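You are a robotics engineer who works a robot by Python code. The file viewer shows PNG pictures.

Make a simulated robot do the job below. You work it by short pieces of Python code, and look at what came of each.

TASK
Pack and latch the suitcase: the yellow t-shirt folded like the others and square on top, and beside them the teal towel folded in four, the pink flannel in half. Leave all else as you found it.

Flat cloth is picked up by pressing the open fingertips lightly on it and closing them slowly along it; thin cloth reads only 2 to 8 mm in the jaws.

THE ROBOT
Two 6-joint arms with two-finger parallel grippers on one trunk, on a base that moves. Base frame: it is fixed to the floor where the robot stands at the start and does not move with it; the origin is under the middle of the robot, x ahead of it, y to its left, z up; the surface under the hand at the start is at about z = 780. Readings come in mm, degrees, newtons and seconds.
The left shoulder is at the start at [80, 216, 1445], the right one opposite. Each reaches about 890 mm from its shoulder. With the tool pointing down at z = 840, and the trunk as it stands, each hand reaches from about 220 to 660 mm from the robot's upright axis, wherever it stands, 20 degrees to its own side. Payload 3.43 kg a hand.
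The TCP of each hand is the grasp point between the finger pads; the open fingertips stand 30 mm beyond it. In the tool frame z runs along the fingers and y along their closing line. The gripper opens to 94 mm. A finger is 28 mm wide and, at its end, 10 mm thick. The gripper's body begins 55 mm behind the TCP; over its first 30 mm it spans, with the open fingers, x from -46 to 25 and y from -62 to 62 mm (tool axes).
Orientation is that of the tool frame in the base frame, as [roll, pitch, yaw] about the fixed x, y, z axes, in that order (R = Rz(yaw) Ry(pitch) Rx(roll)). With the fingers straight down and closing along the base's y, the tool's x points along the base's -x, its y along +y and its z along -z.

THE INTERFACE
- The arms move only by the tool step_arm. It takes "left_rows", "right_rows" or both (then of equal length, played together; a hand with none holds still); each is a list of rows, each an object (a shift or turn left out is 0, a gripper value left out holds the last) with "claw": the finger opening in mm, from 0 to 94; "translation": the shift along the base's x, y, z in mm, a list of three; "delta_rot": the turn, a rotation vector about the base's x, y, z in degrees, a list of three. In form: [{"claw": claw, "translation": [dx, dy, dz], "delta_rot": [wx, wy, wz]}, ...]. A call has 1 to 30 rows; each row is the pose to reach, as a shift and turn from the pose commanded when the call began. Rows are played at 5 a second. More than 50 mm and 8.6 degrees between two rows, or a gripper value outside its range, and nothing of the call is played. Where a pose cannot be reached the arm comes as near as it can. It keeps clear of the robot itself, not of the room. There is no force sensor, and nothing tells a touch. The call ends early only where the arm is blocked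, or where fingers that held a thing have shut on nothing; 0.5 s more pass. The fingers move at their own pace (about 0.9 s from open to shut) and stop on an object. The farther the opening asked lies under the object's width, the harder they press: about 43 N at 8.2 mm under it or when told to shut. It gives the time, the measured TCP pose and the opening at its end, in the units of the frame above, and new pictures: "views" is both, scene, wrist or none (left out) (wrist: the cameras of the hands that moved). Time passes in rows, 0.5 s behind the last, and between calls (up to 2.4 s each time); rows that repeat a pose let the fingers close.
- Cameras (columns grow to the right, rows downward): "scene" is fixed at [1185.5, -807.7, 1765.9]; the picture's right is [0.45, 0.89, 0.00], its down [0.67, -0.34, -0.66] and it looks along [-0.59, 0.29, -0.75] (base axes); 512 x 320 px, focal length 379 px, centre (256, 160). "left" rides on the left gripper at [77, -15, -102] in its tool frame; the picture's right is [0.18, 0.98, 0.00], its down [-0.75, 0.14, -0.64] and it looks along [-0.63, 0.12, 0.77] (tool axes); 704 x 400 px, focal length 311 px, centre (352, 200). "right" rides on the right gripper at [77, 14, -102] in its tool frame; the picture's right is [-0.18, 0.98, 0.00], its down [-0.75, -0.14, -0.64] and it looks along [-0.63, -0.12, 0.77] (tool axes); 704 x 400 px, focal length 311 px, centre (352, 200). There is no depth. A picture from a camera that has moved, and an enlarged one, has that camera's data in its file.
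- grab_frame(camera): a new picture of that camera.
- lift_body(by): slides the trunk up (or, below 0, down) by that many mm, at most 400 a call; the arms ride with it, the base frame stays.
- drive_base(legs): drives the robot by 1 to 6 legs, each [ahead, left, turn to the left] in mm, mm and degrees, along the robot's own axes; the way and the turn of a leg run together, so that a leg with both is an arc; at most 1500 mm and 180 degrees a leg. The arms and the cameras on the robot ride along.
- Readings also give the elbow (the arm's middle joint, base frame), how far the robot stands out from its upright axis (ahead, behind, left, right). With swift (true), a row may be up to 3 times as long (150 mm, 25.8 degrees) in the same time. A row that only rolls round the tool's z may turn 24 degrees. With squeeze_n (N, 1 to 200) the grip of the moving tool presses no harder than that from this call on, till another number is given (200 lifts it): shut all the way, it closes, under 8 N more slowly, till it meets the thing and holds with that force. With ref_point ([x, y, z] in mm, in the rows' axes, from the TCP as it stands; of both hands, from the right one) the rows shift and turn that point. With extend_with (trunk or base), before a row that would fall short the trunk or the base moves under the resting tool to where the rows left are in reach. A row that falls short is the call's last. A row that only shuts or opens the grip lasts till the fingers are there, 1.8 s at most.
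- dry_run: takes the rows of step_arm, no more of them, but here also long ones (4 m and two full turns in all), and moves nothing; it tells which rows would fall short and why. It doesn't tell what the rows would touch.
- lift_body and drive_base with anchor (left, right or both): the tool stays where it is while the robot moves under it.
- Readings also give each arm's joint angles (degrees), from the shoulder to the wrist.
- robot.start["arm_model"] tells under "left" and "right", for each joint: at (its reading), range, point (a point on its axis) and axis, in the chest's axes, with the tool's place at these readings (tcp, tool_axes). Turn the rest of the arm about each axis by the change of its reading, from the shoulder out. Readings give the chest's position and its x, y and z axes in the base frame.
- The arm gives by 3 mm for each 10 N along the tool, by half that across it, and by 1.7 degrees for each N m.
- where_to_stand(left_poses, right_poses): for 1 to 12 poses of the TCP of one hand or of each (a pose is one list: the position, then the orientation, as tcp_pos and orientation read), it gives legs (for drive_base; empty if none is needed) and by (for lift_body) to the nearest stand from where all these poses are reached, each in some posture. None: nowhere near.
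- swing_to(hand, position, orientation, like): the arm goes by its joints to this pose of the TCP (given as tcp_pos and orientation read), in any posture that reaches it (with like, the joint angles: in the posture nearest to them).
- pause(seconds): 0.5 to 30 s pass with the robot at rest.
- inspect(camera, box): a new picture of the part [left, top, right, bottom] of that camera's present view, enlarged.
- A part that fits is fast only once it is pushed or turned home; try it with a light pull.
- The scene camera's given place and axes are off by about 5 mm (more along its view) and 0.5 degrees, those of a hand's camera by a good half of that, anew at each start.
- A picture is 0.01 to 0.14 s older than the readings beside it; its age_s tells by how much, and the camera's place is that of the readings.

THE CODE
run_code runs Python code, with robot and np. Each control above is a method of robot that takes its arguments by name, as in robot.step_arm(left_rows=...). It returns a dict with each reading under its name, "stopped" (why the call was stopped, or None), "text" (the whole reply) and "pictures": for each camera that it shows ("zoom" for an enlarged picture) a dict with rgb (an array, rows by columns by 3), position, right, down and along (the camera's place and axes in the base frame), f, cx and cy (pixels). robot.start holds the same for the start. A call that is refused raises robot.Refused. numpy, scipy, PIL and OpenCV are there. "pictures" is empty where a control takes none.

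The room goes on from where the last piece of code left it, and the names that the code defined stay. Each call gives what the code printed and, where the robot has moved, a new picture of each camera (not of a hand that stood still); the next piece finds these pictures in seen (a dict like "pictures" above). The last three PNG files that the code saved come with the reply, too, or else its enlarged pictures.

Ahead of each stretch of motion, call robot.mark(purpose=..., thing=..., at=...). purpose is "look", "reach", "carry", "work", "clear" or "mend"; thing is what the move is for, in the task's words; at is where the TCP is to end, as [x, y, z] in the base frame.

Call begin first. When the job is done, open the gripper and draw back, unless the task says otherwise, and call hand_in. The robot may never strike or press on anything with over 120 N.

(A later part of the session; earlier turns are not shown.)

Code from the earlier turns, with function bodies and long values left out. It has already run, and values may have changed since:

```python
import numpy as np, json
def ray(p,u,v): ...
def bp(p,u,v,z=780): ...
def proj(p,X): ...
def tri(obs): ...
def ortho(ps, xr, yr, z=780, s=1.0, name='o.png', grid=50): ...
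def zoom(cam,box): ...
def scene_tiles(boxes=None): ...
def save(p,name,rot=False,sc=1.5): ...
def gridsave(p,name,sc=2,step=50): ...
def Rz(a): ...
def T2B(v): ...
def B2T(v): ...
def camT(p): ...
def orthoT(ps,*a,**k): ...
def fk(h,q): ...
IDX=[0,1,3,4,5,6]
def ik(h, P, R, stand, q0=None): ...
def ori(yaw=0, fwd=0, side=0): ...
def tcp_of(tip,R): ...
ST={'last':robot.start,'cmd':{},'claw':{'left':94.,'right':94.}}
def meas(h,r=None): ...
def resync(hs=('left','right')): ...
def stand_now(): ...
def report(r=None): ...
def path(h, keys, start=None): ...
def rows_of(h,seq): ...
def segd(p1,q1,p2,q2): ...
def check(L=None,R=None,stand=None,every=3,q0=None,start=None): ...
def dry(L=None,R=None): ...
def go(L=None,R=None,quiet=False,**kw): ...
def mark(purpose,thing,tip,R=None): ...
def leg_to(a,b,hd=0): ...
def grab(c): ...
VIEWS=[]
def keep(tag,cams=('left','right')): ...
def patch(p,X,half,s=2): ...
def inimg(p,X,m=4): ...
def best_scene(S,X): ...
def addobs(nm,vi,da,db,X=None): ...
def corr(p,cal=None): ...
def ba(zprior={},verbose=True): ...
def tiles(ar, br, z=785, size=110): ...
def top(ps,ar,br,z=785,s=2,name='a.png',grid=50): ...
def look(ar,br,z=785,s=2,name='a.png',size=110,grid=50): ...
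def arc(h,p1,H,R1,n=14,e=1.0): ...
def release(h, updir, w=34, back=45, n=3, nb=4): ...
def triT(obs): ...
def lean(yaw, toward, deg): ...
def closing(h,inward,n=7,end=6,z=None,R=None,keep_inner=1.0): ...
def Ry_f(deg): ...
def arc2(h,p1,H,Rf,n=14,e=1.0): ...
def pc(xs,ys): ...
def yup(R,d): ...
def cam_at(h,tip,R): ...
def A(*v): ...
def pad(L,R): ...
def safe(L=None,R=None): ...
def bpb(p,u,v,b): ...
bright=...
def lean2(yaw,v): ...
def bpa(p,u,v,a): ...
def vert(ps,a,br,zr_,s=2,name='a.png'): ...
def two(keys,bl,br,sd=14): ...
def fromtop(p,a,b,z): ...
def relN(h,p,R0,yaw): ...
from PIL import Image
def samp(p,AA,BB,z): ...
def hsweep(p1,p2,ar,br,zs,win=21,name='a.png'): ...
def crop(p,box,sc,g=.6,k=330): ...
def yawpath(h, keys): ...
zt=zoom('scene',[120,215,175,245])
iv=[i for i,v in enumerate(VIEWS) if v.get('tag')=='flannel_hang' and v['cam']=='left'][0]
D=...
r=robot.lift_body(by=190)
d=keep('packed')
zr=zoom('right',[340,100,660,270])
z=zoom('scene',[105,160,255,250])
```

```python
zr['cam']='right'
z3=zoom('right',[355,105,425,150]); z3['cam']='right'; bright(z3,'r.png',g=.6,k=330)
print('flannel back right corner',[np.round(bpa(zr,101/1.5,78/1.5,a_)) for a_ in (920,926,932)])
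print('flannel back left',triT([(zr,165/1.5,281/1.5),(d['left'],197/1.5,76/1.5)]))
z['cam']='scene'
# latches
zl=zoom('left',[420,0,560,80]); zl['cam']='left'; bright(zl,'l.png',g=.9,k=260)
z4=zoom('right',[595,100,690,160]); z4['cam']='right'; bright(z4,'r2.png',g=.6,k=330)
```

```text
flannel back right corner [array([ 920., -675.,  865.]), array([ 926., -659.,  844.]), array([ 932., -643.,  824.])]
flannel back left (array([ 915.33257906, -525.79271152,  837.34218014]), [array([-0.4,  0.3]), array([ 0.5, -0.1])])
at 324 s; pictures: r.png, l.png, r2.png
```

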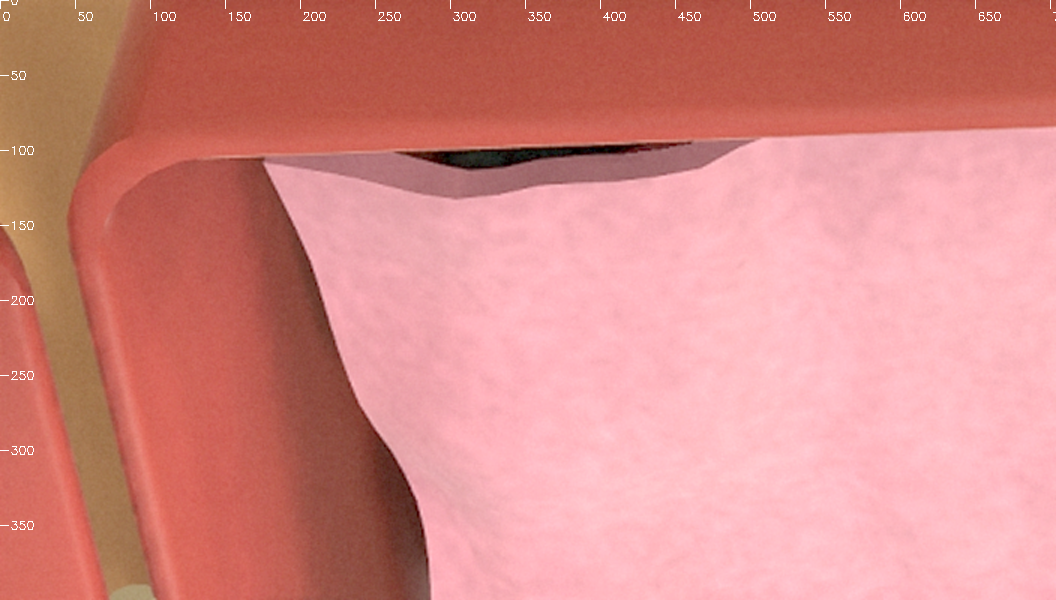

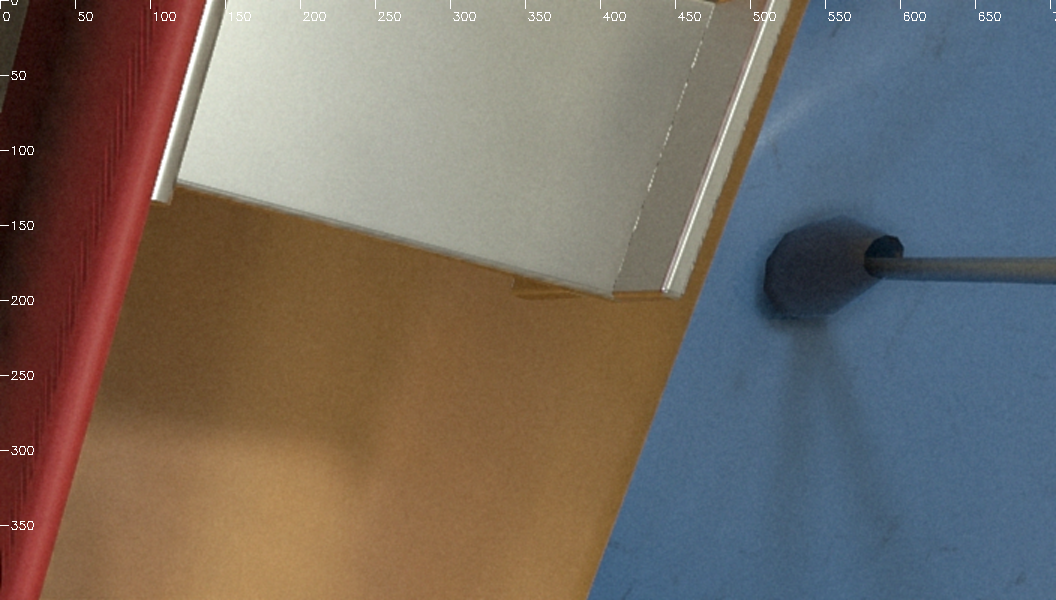

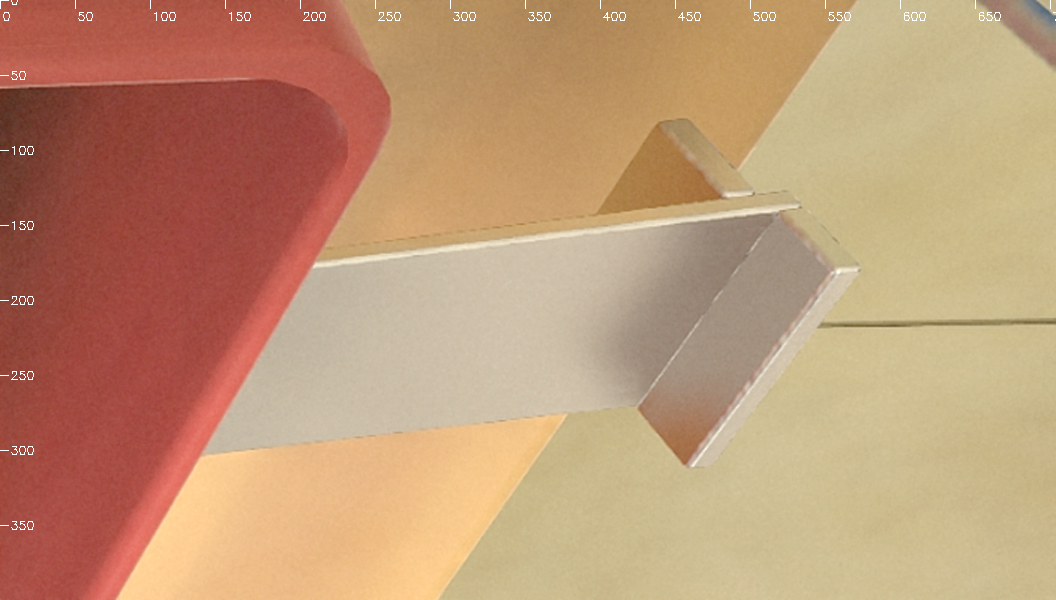

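```python
_=hsweep(VIEWS[115],d['left'],(820,940),(-640,-520),list(range(800,860,1)),win=17)
zb=zoom('left',[110,0,250,80]); zb['cam']='left'; bright(zb,'l.png',g=.9,k=290)
s=1.5
print('lip top left',triT([(zl,670/s,292/s),(z4,688/s,466/s)]))
print('lip root left',triT([(zl,612/s,292/s),(z4,638/s,405/s)]))
for nm,uv in [('lip root right',(778,215)),('lip top right in',(835,272)),('lip top right out',(860,268)),('flap end',(800,206)),('flap end under',(787,192)),('tab root',(725,196)),('tab root2',(752,193)),('tab tip',(660,123)),('tab tip2',(687,120)),('flap mid',(320,266))]:
    print(nm,[np.round(bpb(z4,uv[0]/s,uv[1]/s,bb),1) for bb in(-628,-631)])
print('hinge left end',[np.round(bpb(zl,165/s,195/s,bb),1) for bb in(-592,-595,-598)], np.round(camT(corr(zl))['position']))
zs=zoom('scene',[125,155,160,180]); zs['cam']='scene'; bright(zs,'s.png',sc=1.5)
zs3=zoom('scene',[205,150,240,175]); zs3['cam']='scene'; bright(zs3,'s2.png',sc=1.5)
```

```text
b [-530 -550 -570 -590 -610 -630]
a 930    .  836    .    .    .    .
a 915    .  840    .    .    .    .
a 900  824  847    .    .    .    .
a 885  822  830  812    .    .    .
a 870  820    .    .    .    .    .
a 855  822  847    .    .    .    .
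a 840    .  818    .    .    .    .
a 825    .  816    .    .    .    .
lip top left (array([ 587.36468881, -602.00480523,  842.5282556 ]), [array([-10.8,   1.5]), array([12.9,  0.2])])
lip root left (array([ 589.73244332, -602.20618892,  832.25090676]), [array([-7.8,  1.1]), array([ 9.6, -0. ])])
lip root right [array([ 589., -628.,  829.]), array([ 591., -631.,  833.])]
lip top right in [array([ 587., -628.,  839.]), array([ 589., -631.,  842.])]
lip top right out [array([ 584., -628.,  838.]), array([ 587., -631.,  842.])]
flap end [array([ 586., -628.,  828.]), array([ 589., -631.,  831.])]
flap end under [array([ 587., -628.,  825.]), array([ 589., -631.,  829.])]
tab root [array([ 593., -628.,  826.]), array([ 595., -631.,  829.])]
tab root2 [array([ 590., -628.,  825.]), array([ 593., -631.,  829.])]
tab tip [array([ 595., -628.,  812.]), array([ 597., -631.,  816.])]
tab tip2 [array([ 592., -628.,  812.]), array([ 595., -631.,  816.])]
flap mid [array([ 634., -628.,  836.]), array([ 636., -631.,  840.])]
hinge left end [array([ 655., -592.,  910.]), array([ 651., -595.,  886.]), array([ 647., -598.,  863.])] [ 694. -562. 1145.]
at 324 s; pictures: l.png, s.png, s2.png
```

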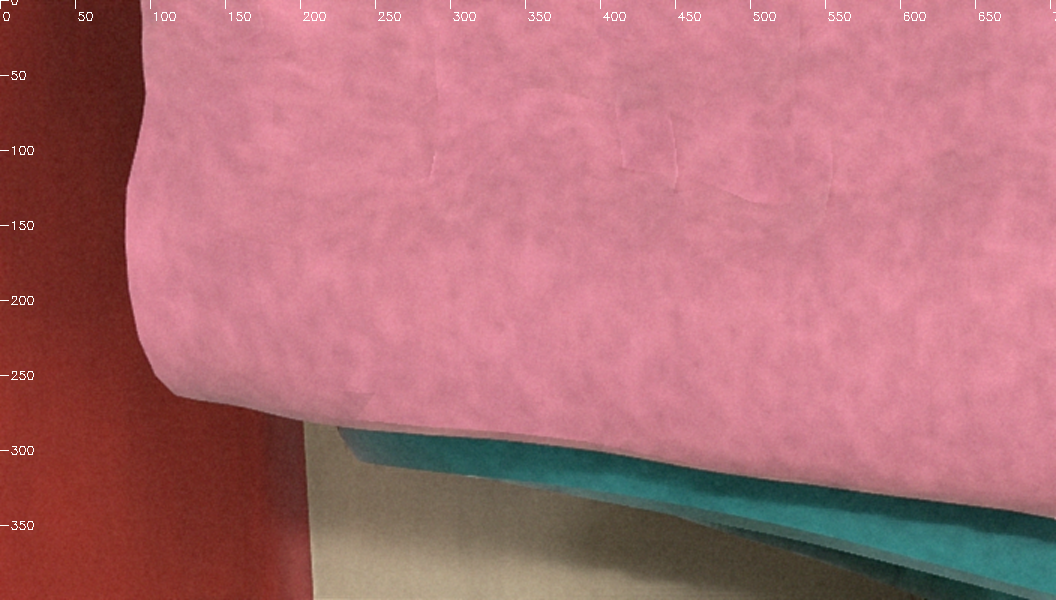

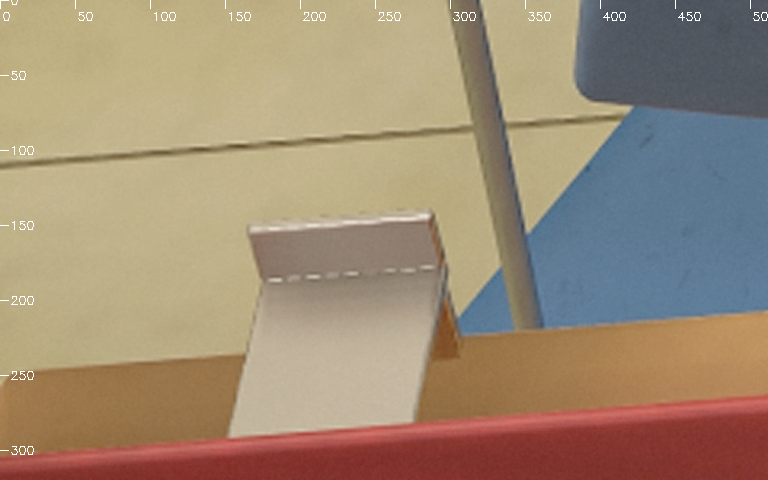

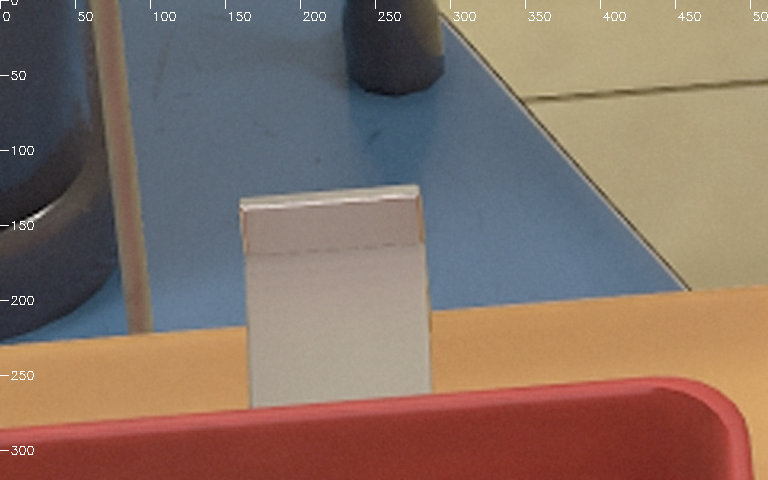

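```python
zs3['cam']='scene'
print('left latch lip',[np.round(bpa(zs3,u/1.5,v/1.5,588),1) for u,v in[(241,203),(419,189)]])
print('right latch lip',[np.round(bpa(zs,u/1.5,v/1.5,588),1) for u,v in[(249,229),(432,214)]])
# hinge barrels
zh=zoom('left',[60,160,150,240]); zh['cam']='left'; bright(zh,'l.png',g=.7,k=300,sc=1)
zh2=zoom('right',[365,225,405,265]); zh2['cam']='right'; bright(zh2,'r.png',g=.6,k=340,sc=1)
v=VIEWS[106];print('hang cam',np.round(camT(corr(v))['position']))
for nm,uv in [('top front',(478,80)),('base front',(300,38))]:
    print(nm,[np.round(bpb(v,480+uv[0]/5,uv[1]/5,bb),1) for bb in(-470,-515,-517,-520)])
for nm,uv in [('tfr',(256,353)),('tbr',(250,408)),('bbr',(300,467)),('tfl',(862,300)),('tbl',(862,355)),('bbl',(898,417)),('bfl',(905,365)),('rim',(600,307)),('outer edge',(600,610))]:
    print(nm,[np.round(bp(camT(corr(zt)),uv[0]/2.4,uv[1]/2.4,zz_),1) for zz_ in(1145,1170)])
```

```text
left latch lip [array([ 588., -382.,  846.]), array([ 588., -352.,  846.])]
right latch lip [array([ 588., -632.,  846.]), array([ 588., -602.,  846.])]
hang cam [ 873. -507. 1243.]
top front [array([-312., -470., 1887.]), array([1126., -515., 1106.]), array([1190., -517., 1071.]), array([1285., -520., 1019.])]
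base front [array([-168., -470., 1924.]), array([1095., -515., 1098.]), array([1151., -517., 1061.]), array([1235., -520., 1006.])]
tfr [array([1002. , -524.4, 1145. ]), array([1017.8, -516.4, 1170. ])]
tbr [array([1007.2, -524.3, 1145. ]), array([1022.8, -516.3, 1170. ])]
bbr [array([1013.3, -519.6, 1145. ]), array([1028.7, -511.8, 1170. ])]
tfl [array([1002.2, -474.6, 1145. ]), array([1018. , -468.7, 1170. ])]
tbl [array([1007.5, -474.2, 1145. ]), array([1023.1, -468.3, 1170. ])]
bbl [array([1013.7, -470.9, 1145. ]), array([1029.1, -465.1, 1170. ])]
bfl [array([1008.8, -470.6, 1145. ]), array([1024.4, -464.9, 1170. ])]
rim [array([1000.5, -496.3, 1145. ]), array([1016.4, -489.5, 1170. ])]
outer edge [array([1029.2, -493.9, 1145. ]), array([1044. , -487.1, 1170. ])]
at 324 s; pictures: l.png, r.png
```

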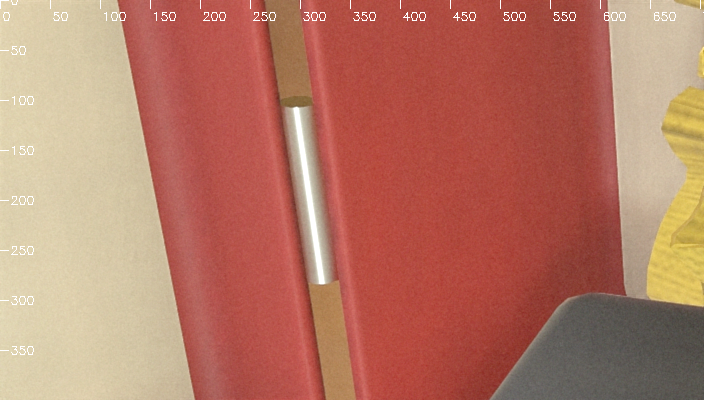

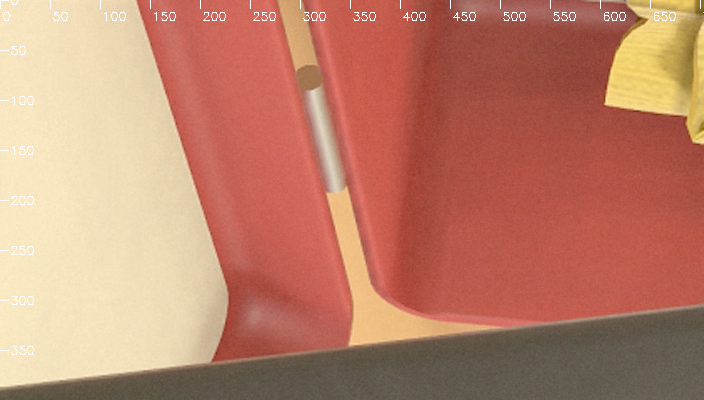

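```python
Hh,res=triT([(zh,295,102),(zh2,308,78)]);print('hinge',np.round(Hh,1),res)
Tb=A(1021,-492,1166)
rv=(Tb-Hh)[[0,2]];print('radius',np.linalg.norm(rv),'elev',np.degrees(np.arctan2(rv[1],rv[0])))
def lidpose(th,pitch,H,rad,back=6.):
    R_=ori(0,90+pitch,0);P=A(H[0]+rad*np.cos(np.radians(th)),-492,H[2]+rad*np.sin(np.radians(th)))
    return P+back*R_[:,2],R_
q=ST['last']['left_joint angles']
for th,pt in [(75,-50),(90,-45),(120,-35),(150,-28),(179,-22),(179,-10),(179,-35)]:
    p_,R_=lidpose(th,pt,Hh,305);q,e,pts=ik('left',tcp_of(p_,R_),R_,stand_now(),q);print(th,pt,np.round(p_),round(e,1),np.round(q[IDX]),'elbow',np.round(pts[3]),'wrist',np.round(pts[5]))
# dry run of the whole
p0=ST['cmd']['left'][0]
for pe in(-15,-25,-35):
    S=[(lidpose(th,pt,Hh,305)+(60,)) for th,pt in zip(np.linspace(75,179,14),np.linspace(-50,pe,14))]
    print(pe,safe([(A(800,-510,1100),ori(45,25,0),60),(A(950,-492,1190),ori(0,40,0),60)]+S))
```

```text
hinge [ 943.4 -398.8  866.7] [array([ 3.6, -1.2]), array([-2.1,  2.3])]
radius 309.1482165160561 elev 75.4718682677179
75 -50 [1026. -492. 1157.] 0.0 [-16.  55.  56. -11. -73.  16.] elbow [ 578. -407. 1254.] wrist [ 875. -492. 1337.]
90 -45 [ 948. -492. 1167.] 0.0 [-19.  40.  86. -13. -83.  15.] elbow [ 518. -403. 1176.] wrist [ 782. -492. 1334.]
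120 -35 [ 796. -492. 1127.] 0.0 [-27.  12. 119. -23. -80.  21.] elbow [ 369. -370. 1083.] wrist [ 603. -492. 1262.]
150 -28 [ 685. -492. 1016.] 0.0 [-40. -13. 120. -41. -60.  46.] elbow [ 237. -289. 1068.] wrist [ 477. -492. 1127.]
179 -22 [ 644. -492.  870.] 0.0 [-48. -16.  92. -73. -46.  89.] elbow [ 227. -269. 1072.] wrist [ 426. -492.  958.]
179 -10 [ 644. -492.  871.] 0.0 [-51. -14.  81. -96. -50. 112.] elbow [ 237. -277. 1070.] wrist [ 413. -492.  912.]
179 -35 [ 643. -492.  869.] 0.0 [-44. -16. 100. -48. -50.  64.] elbow [ 226. -275. 1071.] wrist [ 451. -492. 1003.]
-15 True
-25 True
-35 True
at 324 s; pictures: scene
```

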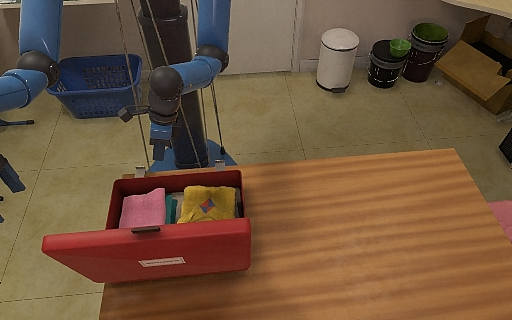

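```python
p0=ST['cmd']['left'][0]
L=yawpath('left',[(0,p0,90,6,-15,0),(4,A(775,-515,1075),62,21,-9,25),(5,A(885,-499,1170),25,38,-3,60),(4,A(975,-492,1200),0,44,0,72)])
check(L,every=0)
if safe(L):
    mark('reach','suitcase lid',A(1026,-492,1160),ori(0,44,0)); go(L)
    d=keep('tab',('left',)); bright(d['left'],'l.png')
    zl=zoom('left',[250,40,470,220]); zl['cam']='left'; bright(zl,'z.png')
```

```text
left rows 13 max step [29.3  8.6] unreached [] qmin [ -21.   18.   80.  -12. -109.   14.] qmax [-18.  47. 106.  10. -84. 108.] max dq 9.0
t 327.6 stopped None stand [ 190.7 -534.2   -0.2 1429.7] out [800.0, 400.0, 340.0, 410.0]
  left tip [ 975.5 -491.3 1201.4] err [0.5 0.7 1.4] rot [0.3 0.1 0.1] gap 72.0 q [-17.6, 47.3, 0.0, 79.3, -12.6, -84.3, 14.2]
  right tip [ 869.4 -817.3 1070.6] err [-0.8  0.   0.8] rot [0. 0. 0.] gap 93.6 q [11.8, 39.3, 0.0, 79.5, 15.2, -106.5, -96.3]
at 328 s; pictures: scene, left, l.png, z.png
```

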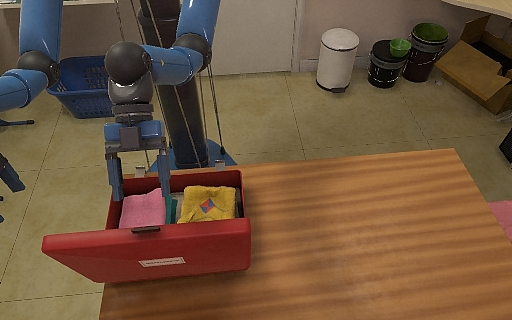

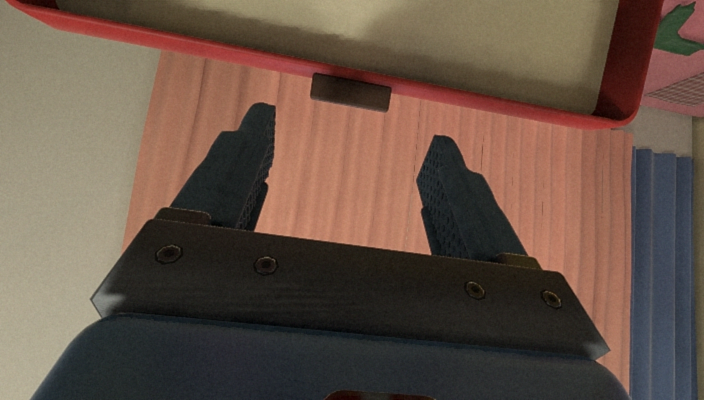

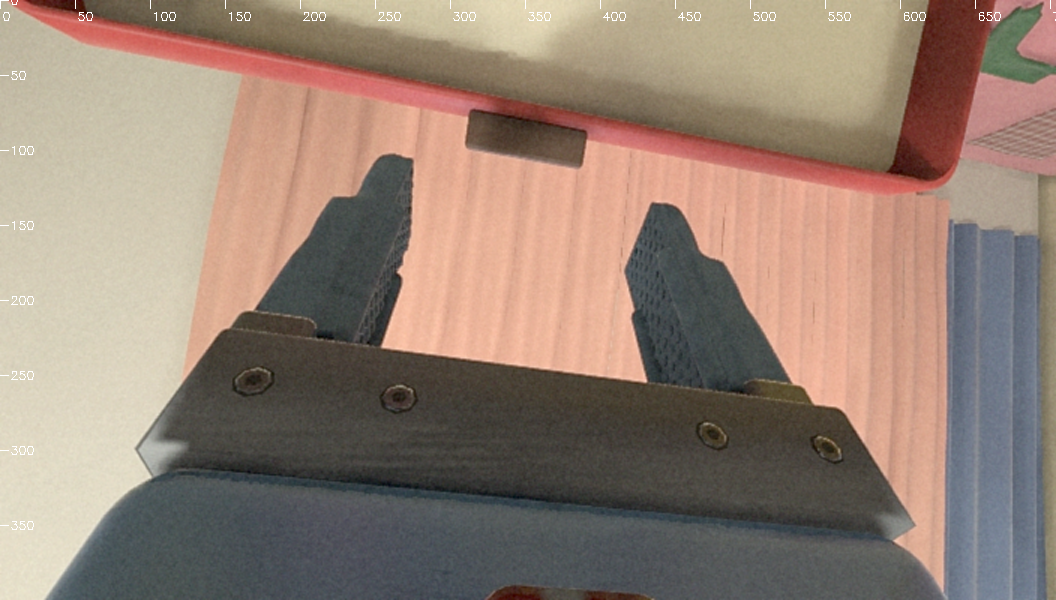

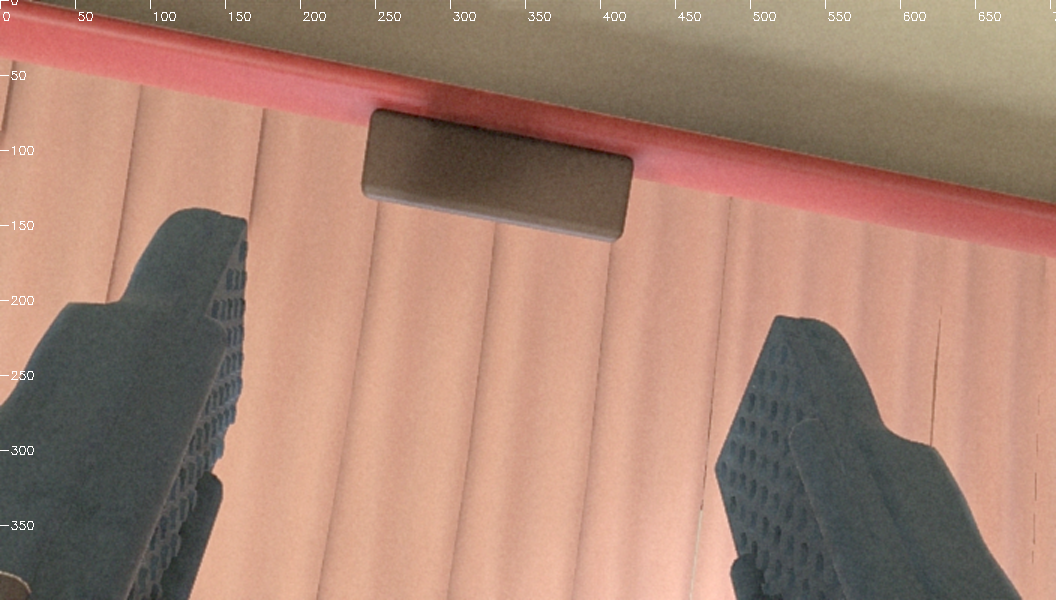

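```python
s=1.5
pr_=triT([(zl,365/s,193/s),(zt,254/2.4,354/2.4)]);pl_=triT([(zl,619/s,236/s),(zt,864/2.4,301/2.4)])
print('top front right',np.round(pr_[0],1),pr_[1]);print('top front left',np.round(pl_[0],1),pl_[1])
for a_ in(1012,1015,1018):
    print(a_,'base',np.round(bpa(zl,373/s,109/s,a_),1),np.round(bpa(zl,633/s,158/s,a_),1),'top',np.round(bpa(zl,364/s,193/s,a_+4.5),1),np.round(bpa(zl,620/s,236/s,a_+4.5),1),'rim in',np.round(bpa(zl,500/s,92/s,a_-6),1))
print('lid width',np.round(bpa(d['left'],958/1.5,165/1.5,1005),1))
```

```text
top front right [1013.8 -516.  1163.2] [array([-9.2,  0.9]), array([14.1, -0.1])]
top front left [1012.9 -467.4 1162.6] [array([-9.9, -0.1]), array([14.8, -3.6])]
1012 base [1012. -514. 1147.] [1012. -464. 1146.] top [1016. -514. 1161.] [1016. -464. 1160.] rim in [1006. -492. 1142.]
1015 base [1015. -514. 1145.] [1015. -463. 1145.] top [1020. -514. 1160.] [1020. -463. 1159.] rim in [1009. -491. 1140.]
1018 base [1018. -515. 1144.] [1018. -463. 1143.] top [1022. -514. 1159.] [1022. -462. 1158.] rim in [1012. -491. 1138.]
lid width [1005. -289. 1132.]
at 328 s; pictures: none, as the robot has not moved
```

```python
HL=A(943,-490.5,867)
def lidpose(th,pitch,rad=300.,back=6.,x0=6.,bb=-490.5):
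    R_=ori(0,90+pitch,0);P=A(HL[0]+rad*np.cos(np.radians(th)),bb,HL[2]+rad*np.sin(np.radians(th)))
    return P+back*R_[:,2]-x0*R_[:,0],R_
pg,Rg=lidpose(75.5,-46);print(np.round(pg,1))
L=path('left',[(3,pg-14*Rg[:,2],Rg,68),(2,pg,Rg,66)])
check(L,every=0)
if safe(L):
    go(L)
    zl=zoom('left',[250,60,470,240]); zl['cam']='left'; bright(zl,'z.png')
    zs=zoom('scene',[115,200,185,250]); bright(zs,'s.png')
```

```text
[1026.6 -490.5 1157.3]
left rows 5 max step [22.4  0. ] unreached [] qmin [-17.  49.  60. -12. -80.  15.] qmax [-16.  52.  74. -12. -70.  16.] max dq 5.0
t 329.0 stopped None stand [ 191.  -534.2   -0.2 1429.7] out [850.0, 400.0, 340.0, 410.0]
  left tip [1027.4 -489.7 1158.2] err [0.8 0.8 1. ] rot [0.3 0.2 0.2] gap 66.2 q [-16.0, 52.7, 0.0, 60.2, -12.1, -70.7, 15.8]
  right tip [ 869.6 -817.3 1070.5] err [-0.5  0.   0.7] rot [0. 0. 0.] gap 93.6 q [11.8, 39.3, 0.0, 79.5, 15.2, -106.5, -96.3]
at 329 s; pictures: scene, left, z.png, s.png
```

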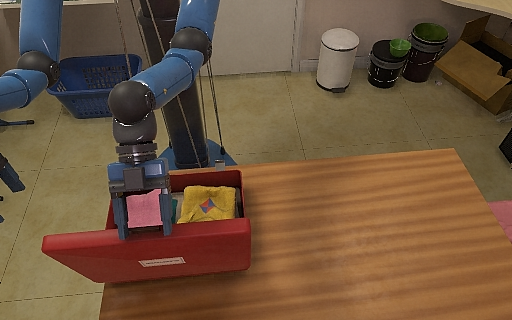

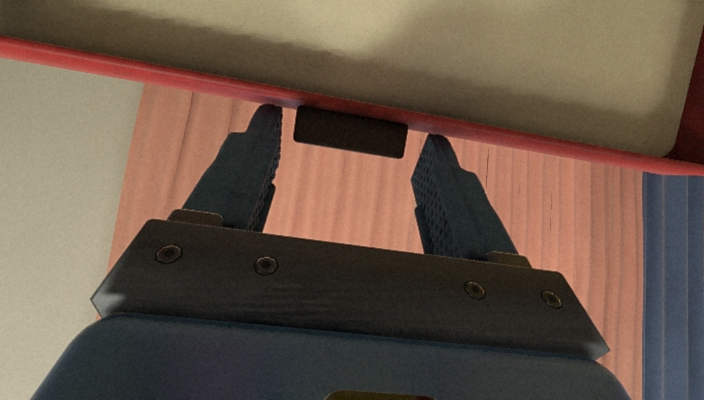

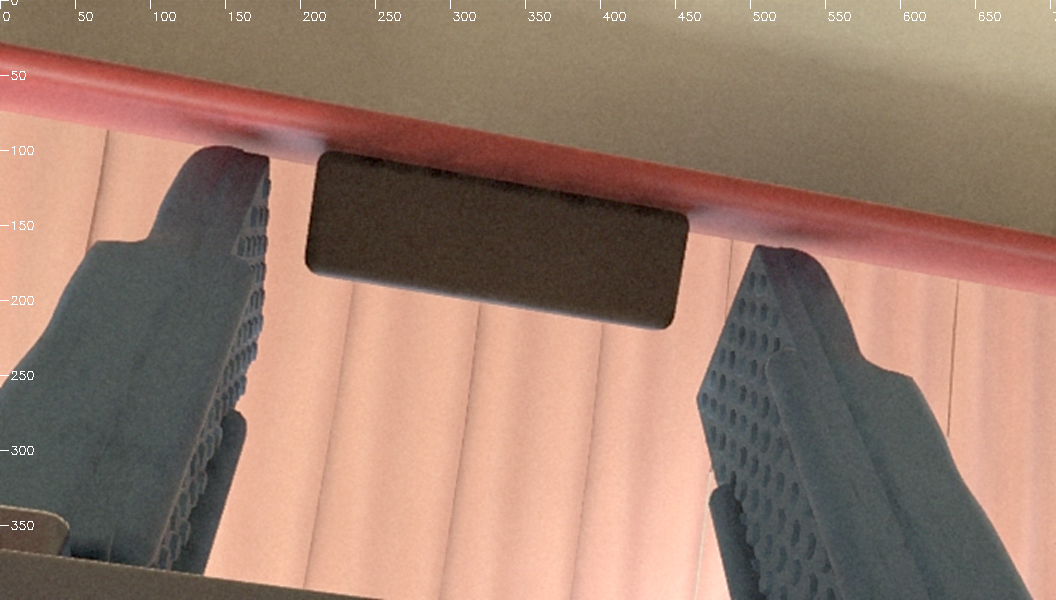

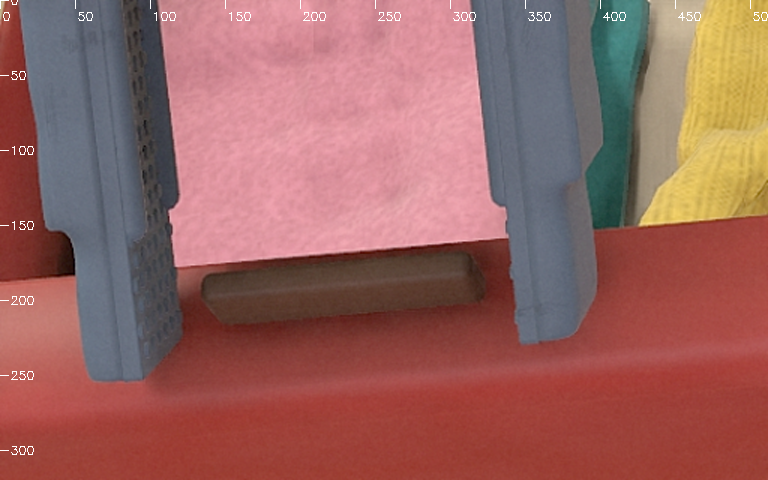

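```python
pit=lambda th: np.interp(th,[75.5,178.4],[-46,-13])
mark('work','suitcase lid',*lidpose(178.4,-13))
go([(pg,Rg,0)],squeeze_n=25)
ths=[77,80,84.5,90,96,102,107,110]
L=[lidpose(t_,pit(t_))+(0,) for t_ in ths]
check(L,every=0)
if 44<ST['last']['left_finger_gap']<54 and safe(L):
    go(L)
    zl=zoom('left',[250,60,470,240]); zl['cam']='left'; bright(zl,'z.png')
```

```text
t 330.4 stopped None stand [ 191.  -534.6   -0.2 1429.7] out [850.0, 400.0, 340.0, 410.0]
  left tip [1027.1 -490.8 1158.6] err [ 0.5 -0.3  1.4] rot [0.2 0.2 0.1] gap 49.7 q [-16.0, 52.6, 0.0, 60.3, -12.0, -70.7, 15.8]
  right tip [ 869.5 -817.9 1070.5] err [-0.7 -0.6  0.7] rot [0. 0. 0.] gap 93.6 q [11.8, 39.3, 0.0, 79.5, 15.2, -106.5, -96.3]
left rows 8 max step [32.1  1.9] unreached [] qmin [-24.  20.  64. -20. -81.  15.] qmax [-16.  51. 112. -12. -72.  18.] max dq 9.0
t 332.6 stopped None stand [ 190.9 -534.7   -0.2 1429.7] out [740.0, 400.0, 340.0, 410.0]
  left tip [ 848.4 -491.2 1151.5] err [-0.3 -0.7  1.1] rot [ 0.1 -0.2  0.3] gap 50.0 q [-24.0, 20.1, 0.0, 111.6, -20.3, -79.6, 18.3]
  right tip [ 869.5 -817.8 1070.5] err [-0.7 -0.5  0.7] rot [0. 0. 0.] gap 93.6 q [11.8, 39.3, 0.0, 79.5, 15.2, -106.6, -96.3]
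at 333 s; pictures: scene, left, z.png
```

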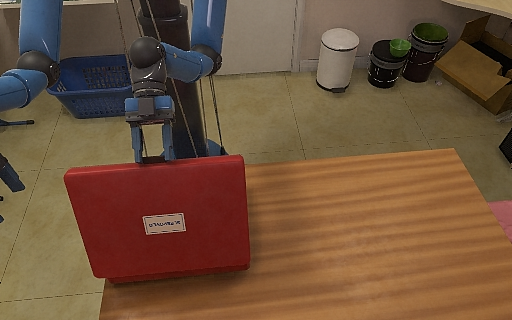

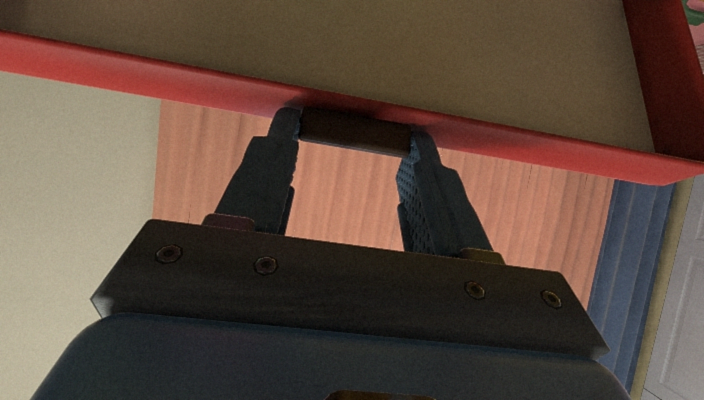

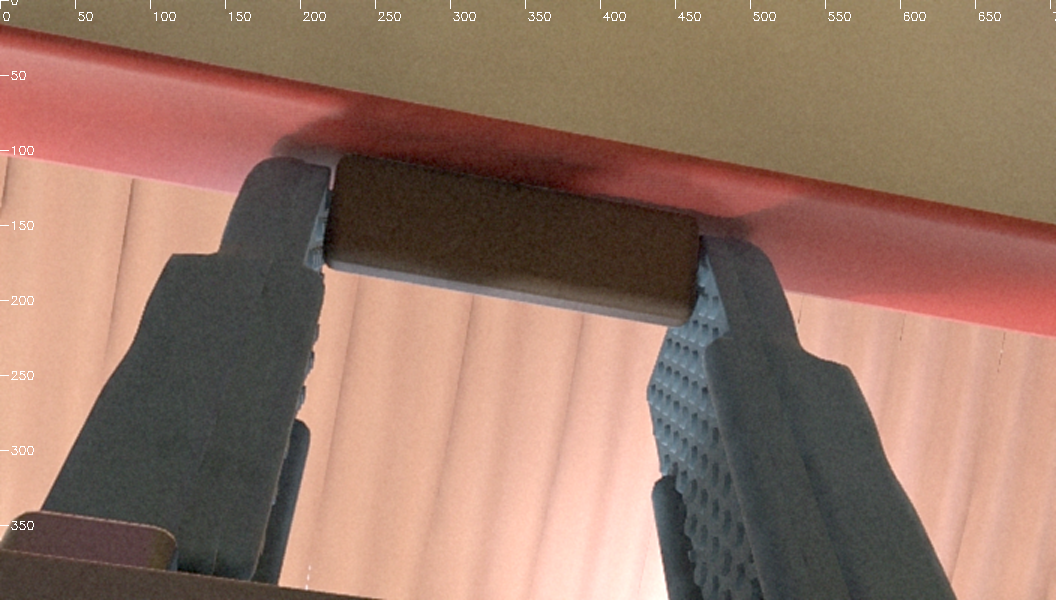

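```python
ths=[113,118,124.5,131,137.5,144,150.5,157,163,168,172,175,177,178]
L=[lidpose(t_,pit(t_))+(0,) for t_ in ths]
check(L,every=0)
if safe(L):
    go(L)
    zl=zoom('left',[200,20,520,240]); zl['cam']='left'; bright(zl,'z.png',g=.6,k=330)
    d=keep('lid_down'); bright(d['left'],'l.png',g=.6,k=330)
    zr=zoom('right',[480,50,704,250]); zr['cam']='right'; bright(zr,'r.png',g=.6,k=330)
```

```text
left rows 14 max step [34.9  2.1] unreached [] qmin [-49. -18.  87. -89. -79.  19.] qmax [-25.  17. 123. -21. -47. 103.] max dq 11.0
t 335.9 stopped None stand [ 189.1 -534.4   -0.2 1429.7] out [740.0, 400.0, 340.0, 410.0]
  left tip [ 647.9 -490.2  885.4] err [-2.5  0.3  3.4] rot [ 0.1 -0.9 -0. ] gap 50.0 q [-49.0, -15.8, 0.0, 87.2, -90.2, -47.7, 104.0]
  right tip [ 868.4 -817.8 1071.1] err [-1.8 -0.5  1.3] rot [ 0.  -0.1 -0. ] gap 93.6 q [11.8, 39.3, 0.0, 79.5, 15.2, -106.5, -96.3]
at 336 s; pictures: scene, left, z.png, l.png, r.png
```

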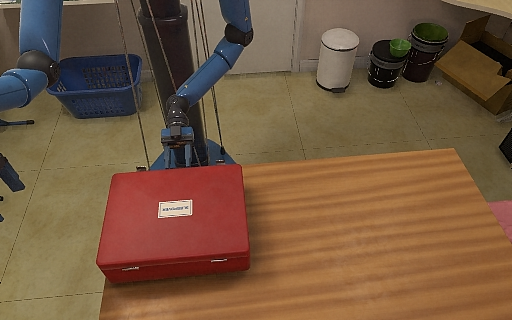

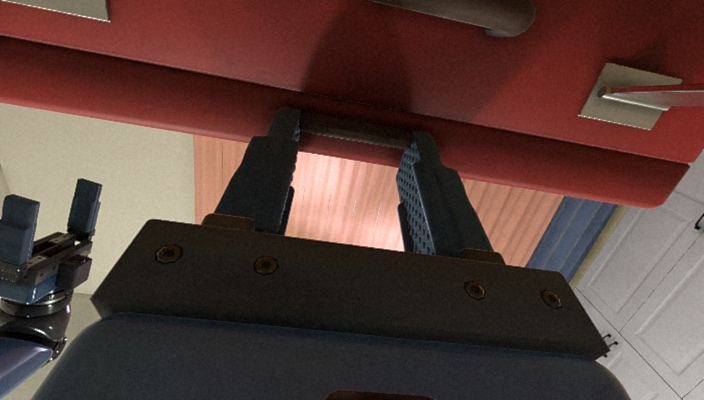

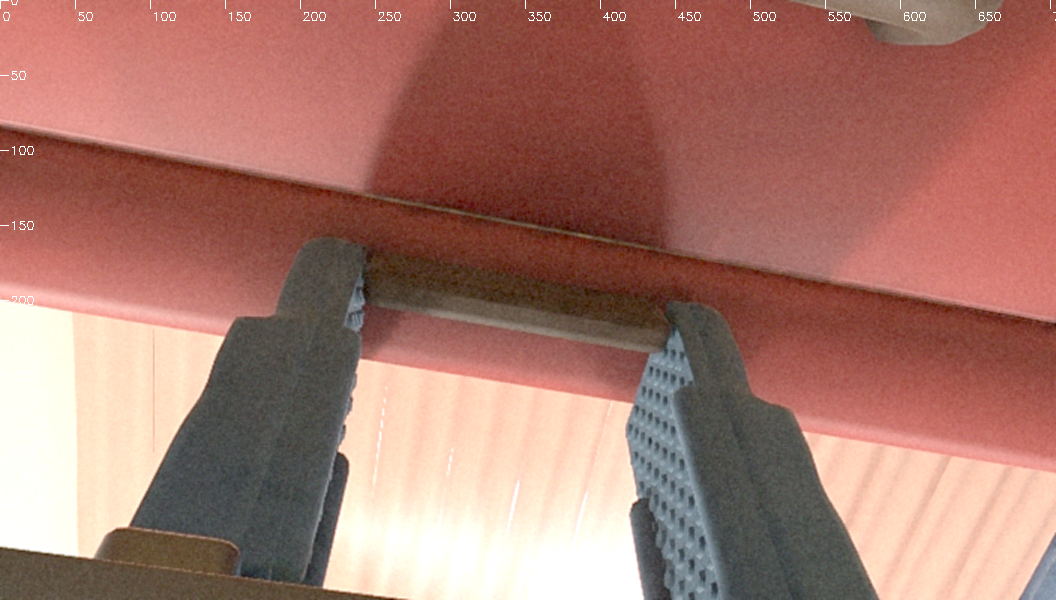

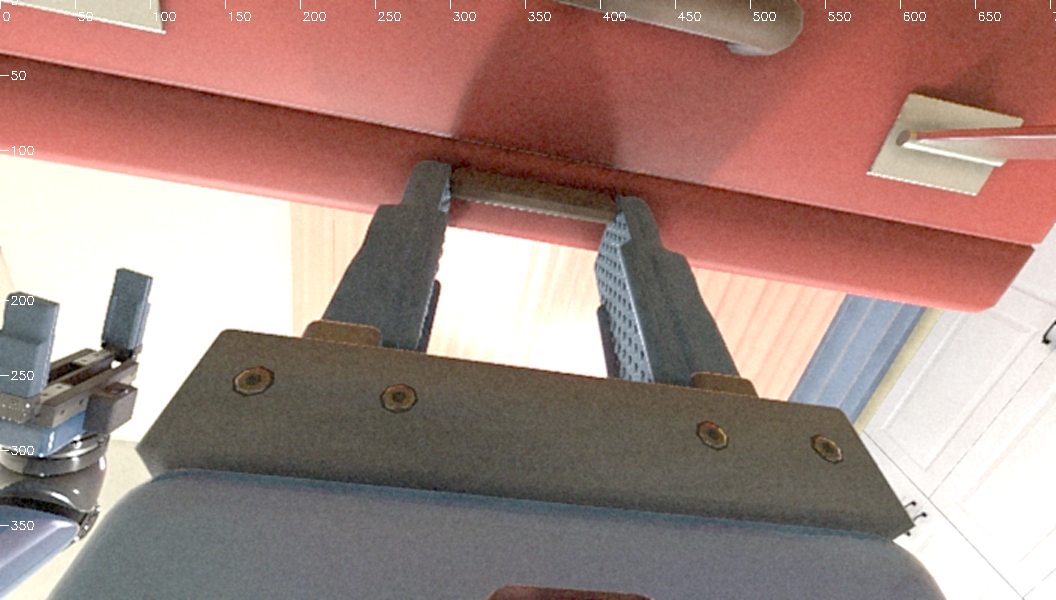

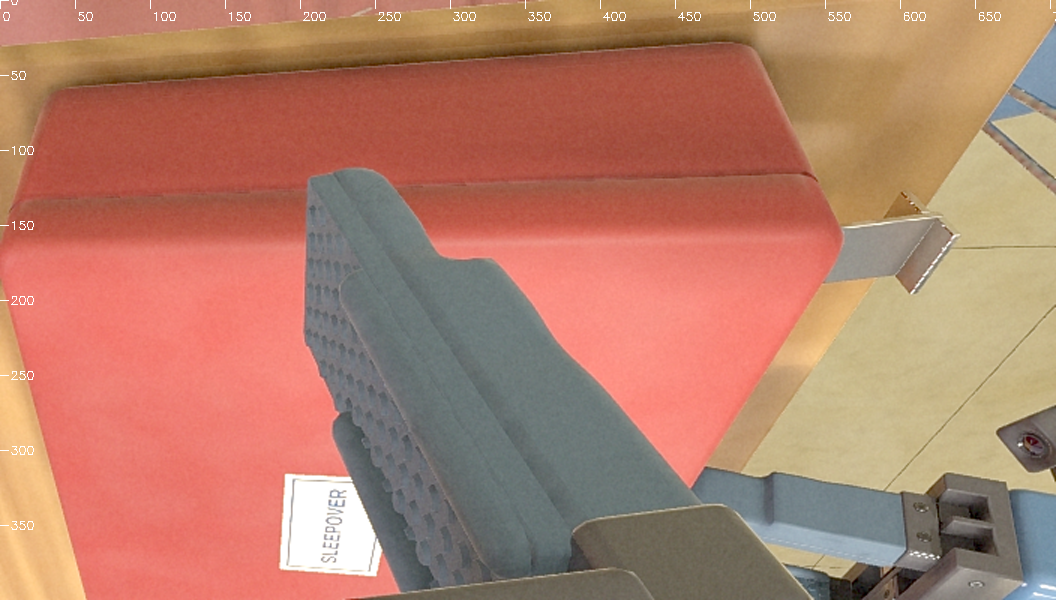

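```python
zk=zoom('left',[560,40,704,150]); zk['cam']='left'; bright(zk,'z.png',g=.6,k=330)
p=d['left'];print('cam',np.round(camT(corr(p))['position']))
print('barrel end',[np.round(bpb(p,905/1.5,138/1.5,bb),1) for bb in(-382,-384,-386)])
for nm,uv in [('plate bl',(915,94)),('plate tl',(868,174)),('plate tr',(977,194)),('plate br',(1022,119)),('r plate',(165,32)),('seam',(800,200)),('seam2',(100,73)),('lidtop',(800,285)),('lidtop2',(100,170))]:
    print(nm,[np.round(bpa(p,uv[0]/1.5,uv[1]/1.5,a_),1) for a_ in(650,653,656)])
ps=look((560,1000),(-740,-240),z=897,s=2,name='a.png',grid=50)
```

```text
cam [ 498. -502.  837.]
barrel end [array([ 639., -382.,  837.]), array([ 636., -384.,  837.]), array([ 634., -386.,  837.])]
plate bl [array([ 650., -377.,  824.]), array([ 653., -374.,  824.]), array([ 656., -372.,  824.])]
plate tl [array([ 650., -378.,  849.]), array([ 653., -376.,  850.]), array([ 656., -374.,  850.])]
plate tr [array([ 650., -337.,  849.]), array([ 653., -334.,  849.]), array([ 656., -331.,  849.])]
plate br [array([ 650., -338.,  824.]), array([ 653., -335.,  824.]), array([ 656., -332.,  824.])]
r plate [array([ 650., -596.,  849.]), array([ 653., -597.,  849.]), array([ 656., -599.,  849.])]
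seam [array([ 650., -397.,  862.]), array([ 653., -395.,  862.]), array([ 656., -393.,  863.])]
seam2 [array([ 650., -615.,  863.]), array([ 653., -617.,  863.]), array([ 656., -619.,  864.])]
lidtop [array([ 650., -383.,  892.]), array([ 653., -380.,  893.]), array([ 656., -378.,  894.])]
lidtop2 [array([ 650., -621.,  892.]), array([ 653., -623.,  893.]), array([ 656., -626.,  894.])]
at 336 s; pictures: z.png, a.png
```

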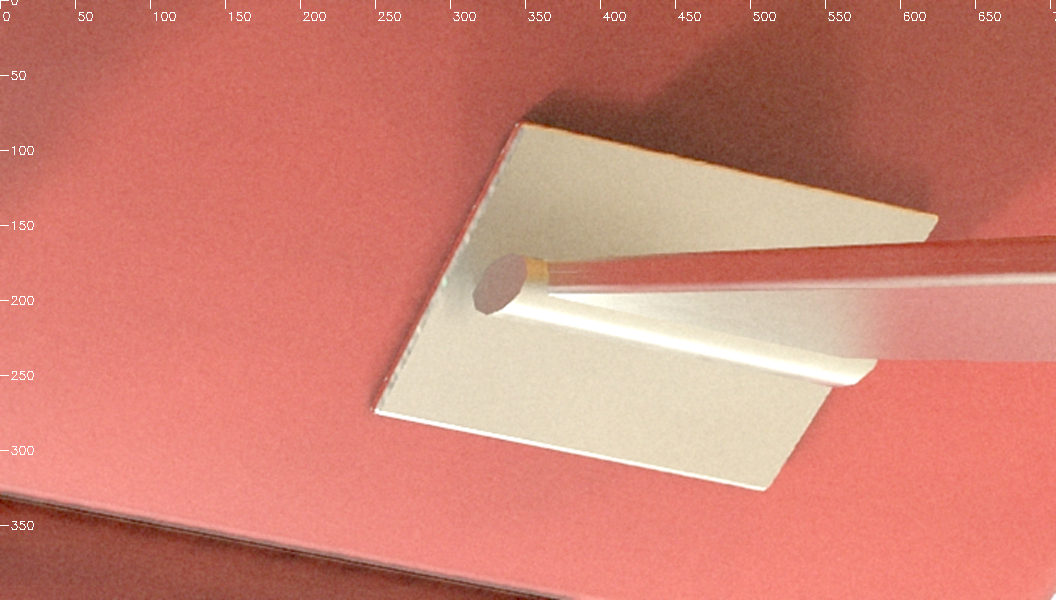

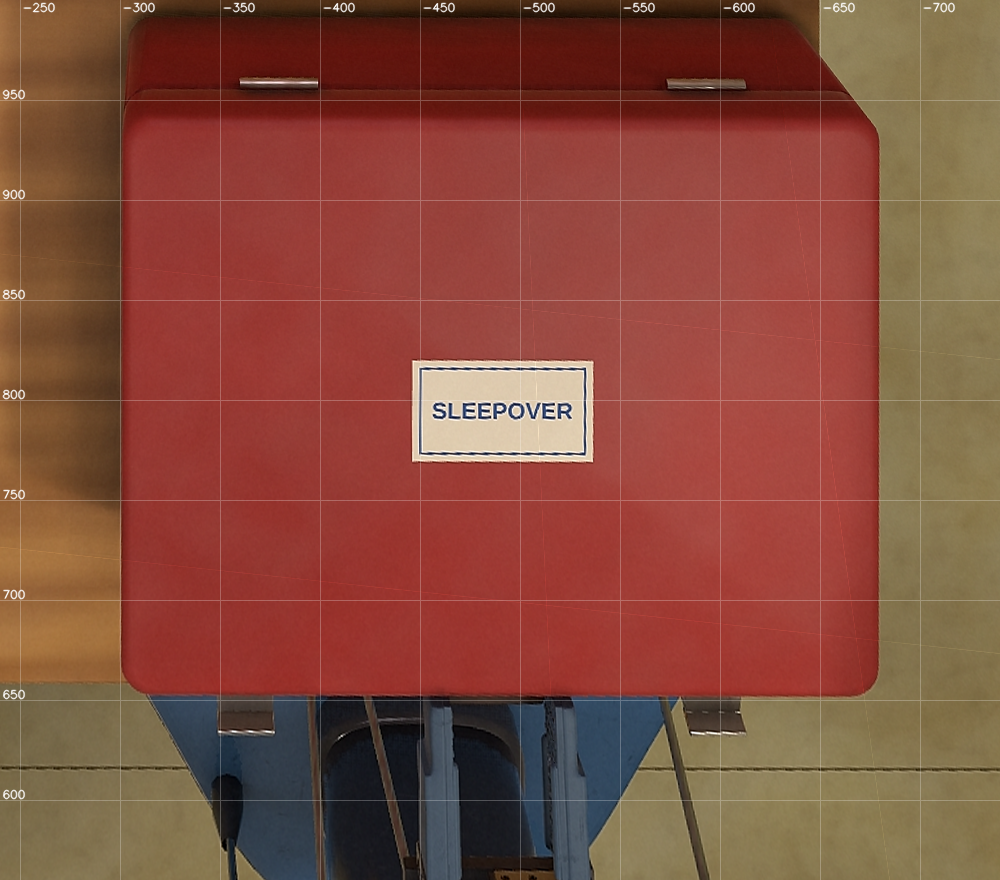

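```python
LH=A(644,0,839.5)
def latchpose(beta,pitch,bb,yaw,rad=53.7,s=11.,push=0.):
    R_=ori(yaw,90+pitch,0);zt_=R_[:,2];n=A(-np.sin(np.radians(pitch)),0,np.cos(np.radians(pitch)))
    C=A(LH[0]-rad*np.cos(np.radians(beta))+push,bb,LH[2]+rad*np.sin(np.radians(beta)))
    return C+s*zt_-10*n,R_
pS,RS=latchpose(-33,-22,-616,90);print(np.round(pS,1))
p0=ST['cmd']['left'][0]
L=yawpath('left',[(0,p0,0,77,0,66),(2,p0+[-10,0,4],0,77,0,66),(3,A(628,-488,925),-14,66,0,50),(5,A(675,-480,950),-48,43,0,20),(4,A(725,-478,930),-76,24,0,0),(3,A(738,-478,903),-90,14,0,0)])
R=yawpath('right',[(0,ST['cmd']['right'][0],90,14,12,94),(5,A(740,-790,1000),90,28,10,50),(5,A(625,-725,905),90,48,5,0),(4,A(566,-640,830),90,64,0,0),(2,A(570,-617,808),90,68,0,0),(3,pS,90,68,0,0)])
L,R=pad(L,R)
o=check(L,R,every=4);print(safe(L,R))
AR=[latchpose(be,np.interp(be,[-27,73.5],[-22,-62]),-616,90)+(0,) for be in np.linspace(-27,73.5,9)]
_=check([L[-1]]*9,AR,q0={h:o[h][-1][0] for h in o},start={'left':L[-1],'right':R[-1]},every=4)
```

```text
[ 605.4 -616.   796.9]
   l 0 [ 645. -490.  883.] [-49. -16.  88. -89. -48. 103.] elbow [ 228. -270. 1071.]
   l 4 [ 628. -488.  925.] [-49. -21. 107. -62. -52.  61.] elbow [ 210. -248. 1078.]
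   l 8 [ 663. -481.  949.] [-36. -13. 116. -29. -65.  -2.] elbow [ 234. -293. 1068.]
   l 12 [ 716. -478.  937.] [-25.   3. 106. -12. -84. -45.] elbow [ 322. -344. 1070.]
   l 16 [ 738. -478.  903.] [-21.  14.  90.  -5. -91. -70.] elbow [ 386. -364. 1088.]
   l 18 [ 738. -478.  903.] [-21.  14.  90.  -5. -91. -70.] elbow [ 386. -364. 1088.]
left rows 19 max step [18.8  8.5] unreached [] qmin [-50. -21.  88. -89. -91. -70.] qmax [-21.  14. 116.  -5. -48. 103.] max dq 17.0
   r 0 [ 843. -815. 1058.] [  12.   33.   88.   15. -106.  -96.] elbow [ 491. -799. 1146.]
   r 4 [ 740. -790. 1000.] [ 12.   7. 114.  15. -95. -98.] elbow [ 345. -767. 1074.]
   r 8 [ 644. -741.  924.] [  3. -23. 121.  10. -55. -96.] elbow [ 163. -744. 1081.]
   r 12 [ 572. -658.  846.] [-41. -31. 102. -65. -38.  -7.] elbow [ 151. -853. 1100.]
   r 16 [ 577. -616.  803.] [-56. -21.  82. -85. -50.  21.] elbow [ 214. -830. 1079.]
   r 18 [ 605. -616.  797.] [-49. -18.  79. -88. -44.  20.] elbow [ 216. -808. 1074.]
right rows 19 max step [38.6  4.2] unreached [] qmin [ -58.  -32.   79.  -88. -106.  -99.] qmax [ 12.  33. 122.  16. -30.  21.] max dq 35.0
arm axis clearance 219
True
   l 0 [ 738. -478.  903.] [-21.  14.  90.  -5. -91. -70.] elbow [ 386. -364. 1088.]
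   l 4 [ 738. -478.  903.] [-21.  14.  90.  -5. -91. -70.] elbow [ 386. -364. 1088.]
   l 8 [ 738. -478.  903.] [-21.  14.  90.  -5. -91. -70.] elbow [ 386. -364. 1088.]
left rows 9 max step [0 0] unreached [] qmin [-21.  14.  90.  -5. -91. -70.] qmax [-21.  14.  90.  -5. -91. -70.] max dq 0.0
   r 0 [ 603. -616.  802.] [-49. -19.  80. -87. -44.  19.] elbow [ 214. -813. 1075.]
   r 4 [ 596. -616.  846.] [-41. -23. 105. -40. -50. -32.] elbow [ 188. -820. 1081.]
   r 8 [ 625. -616.  877.] [-29. -12. 111. -13. -75. -61.] elbow [ 234. -769. 1068.]
right rows 9 max step [13.6  5. ] unreached [] qmin [-49. -23.  80. -87. -75. -61.] qmax [-29. -12. 112. -13. -44.  19.] max dq 13.0
arm axis clearance 180
at 336 s; pictures: scene
```

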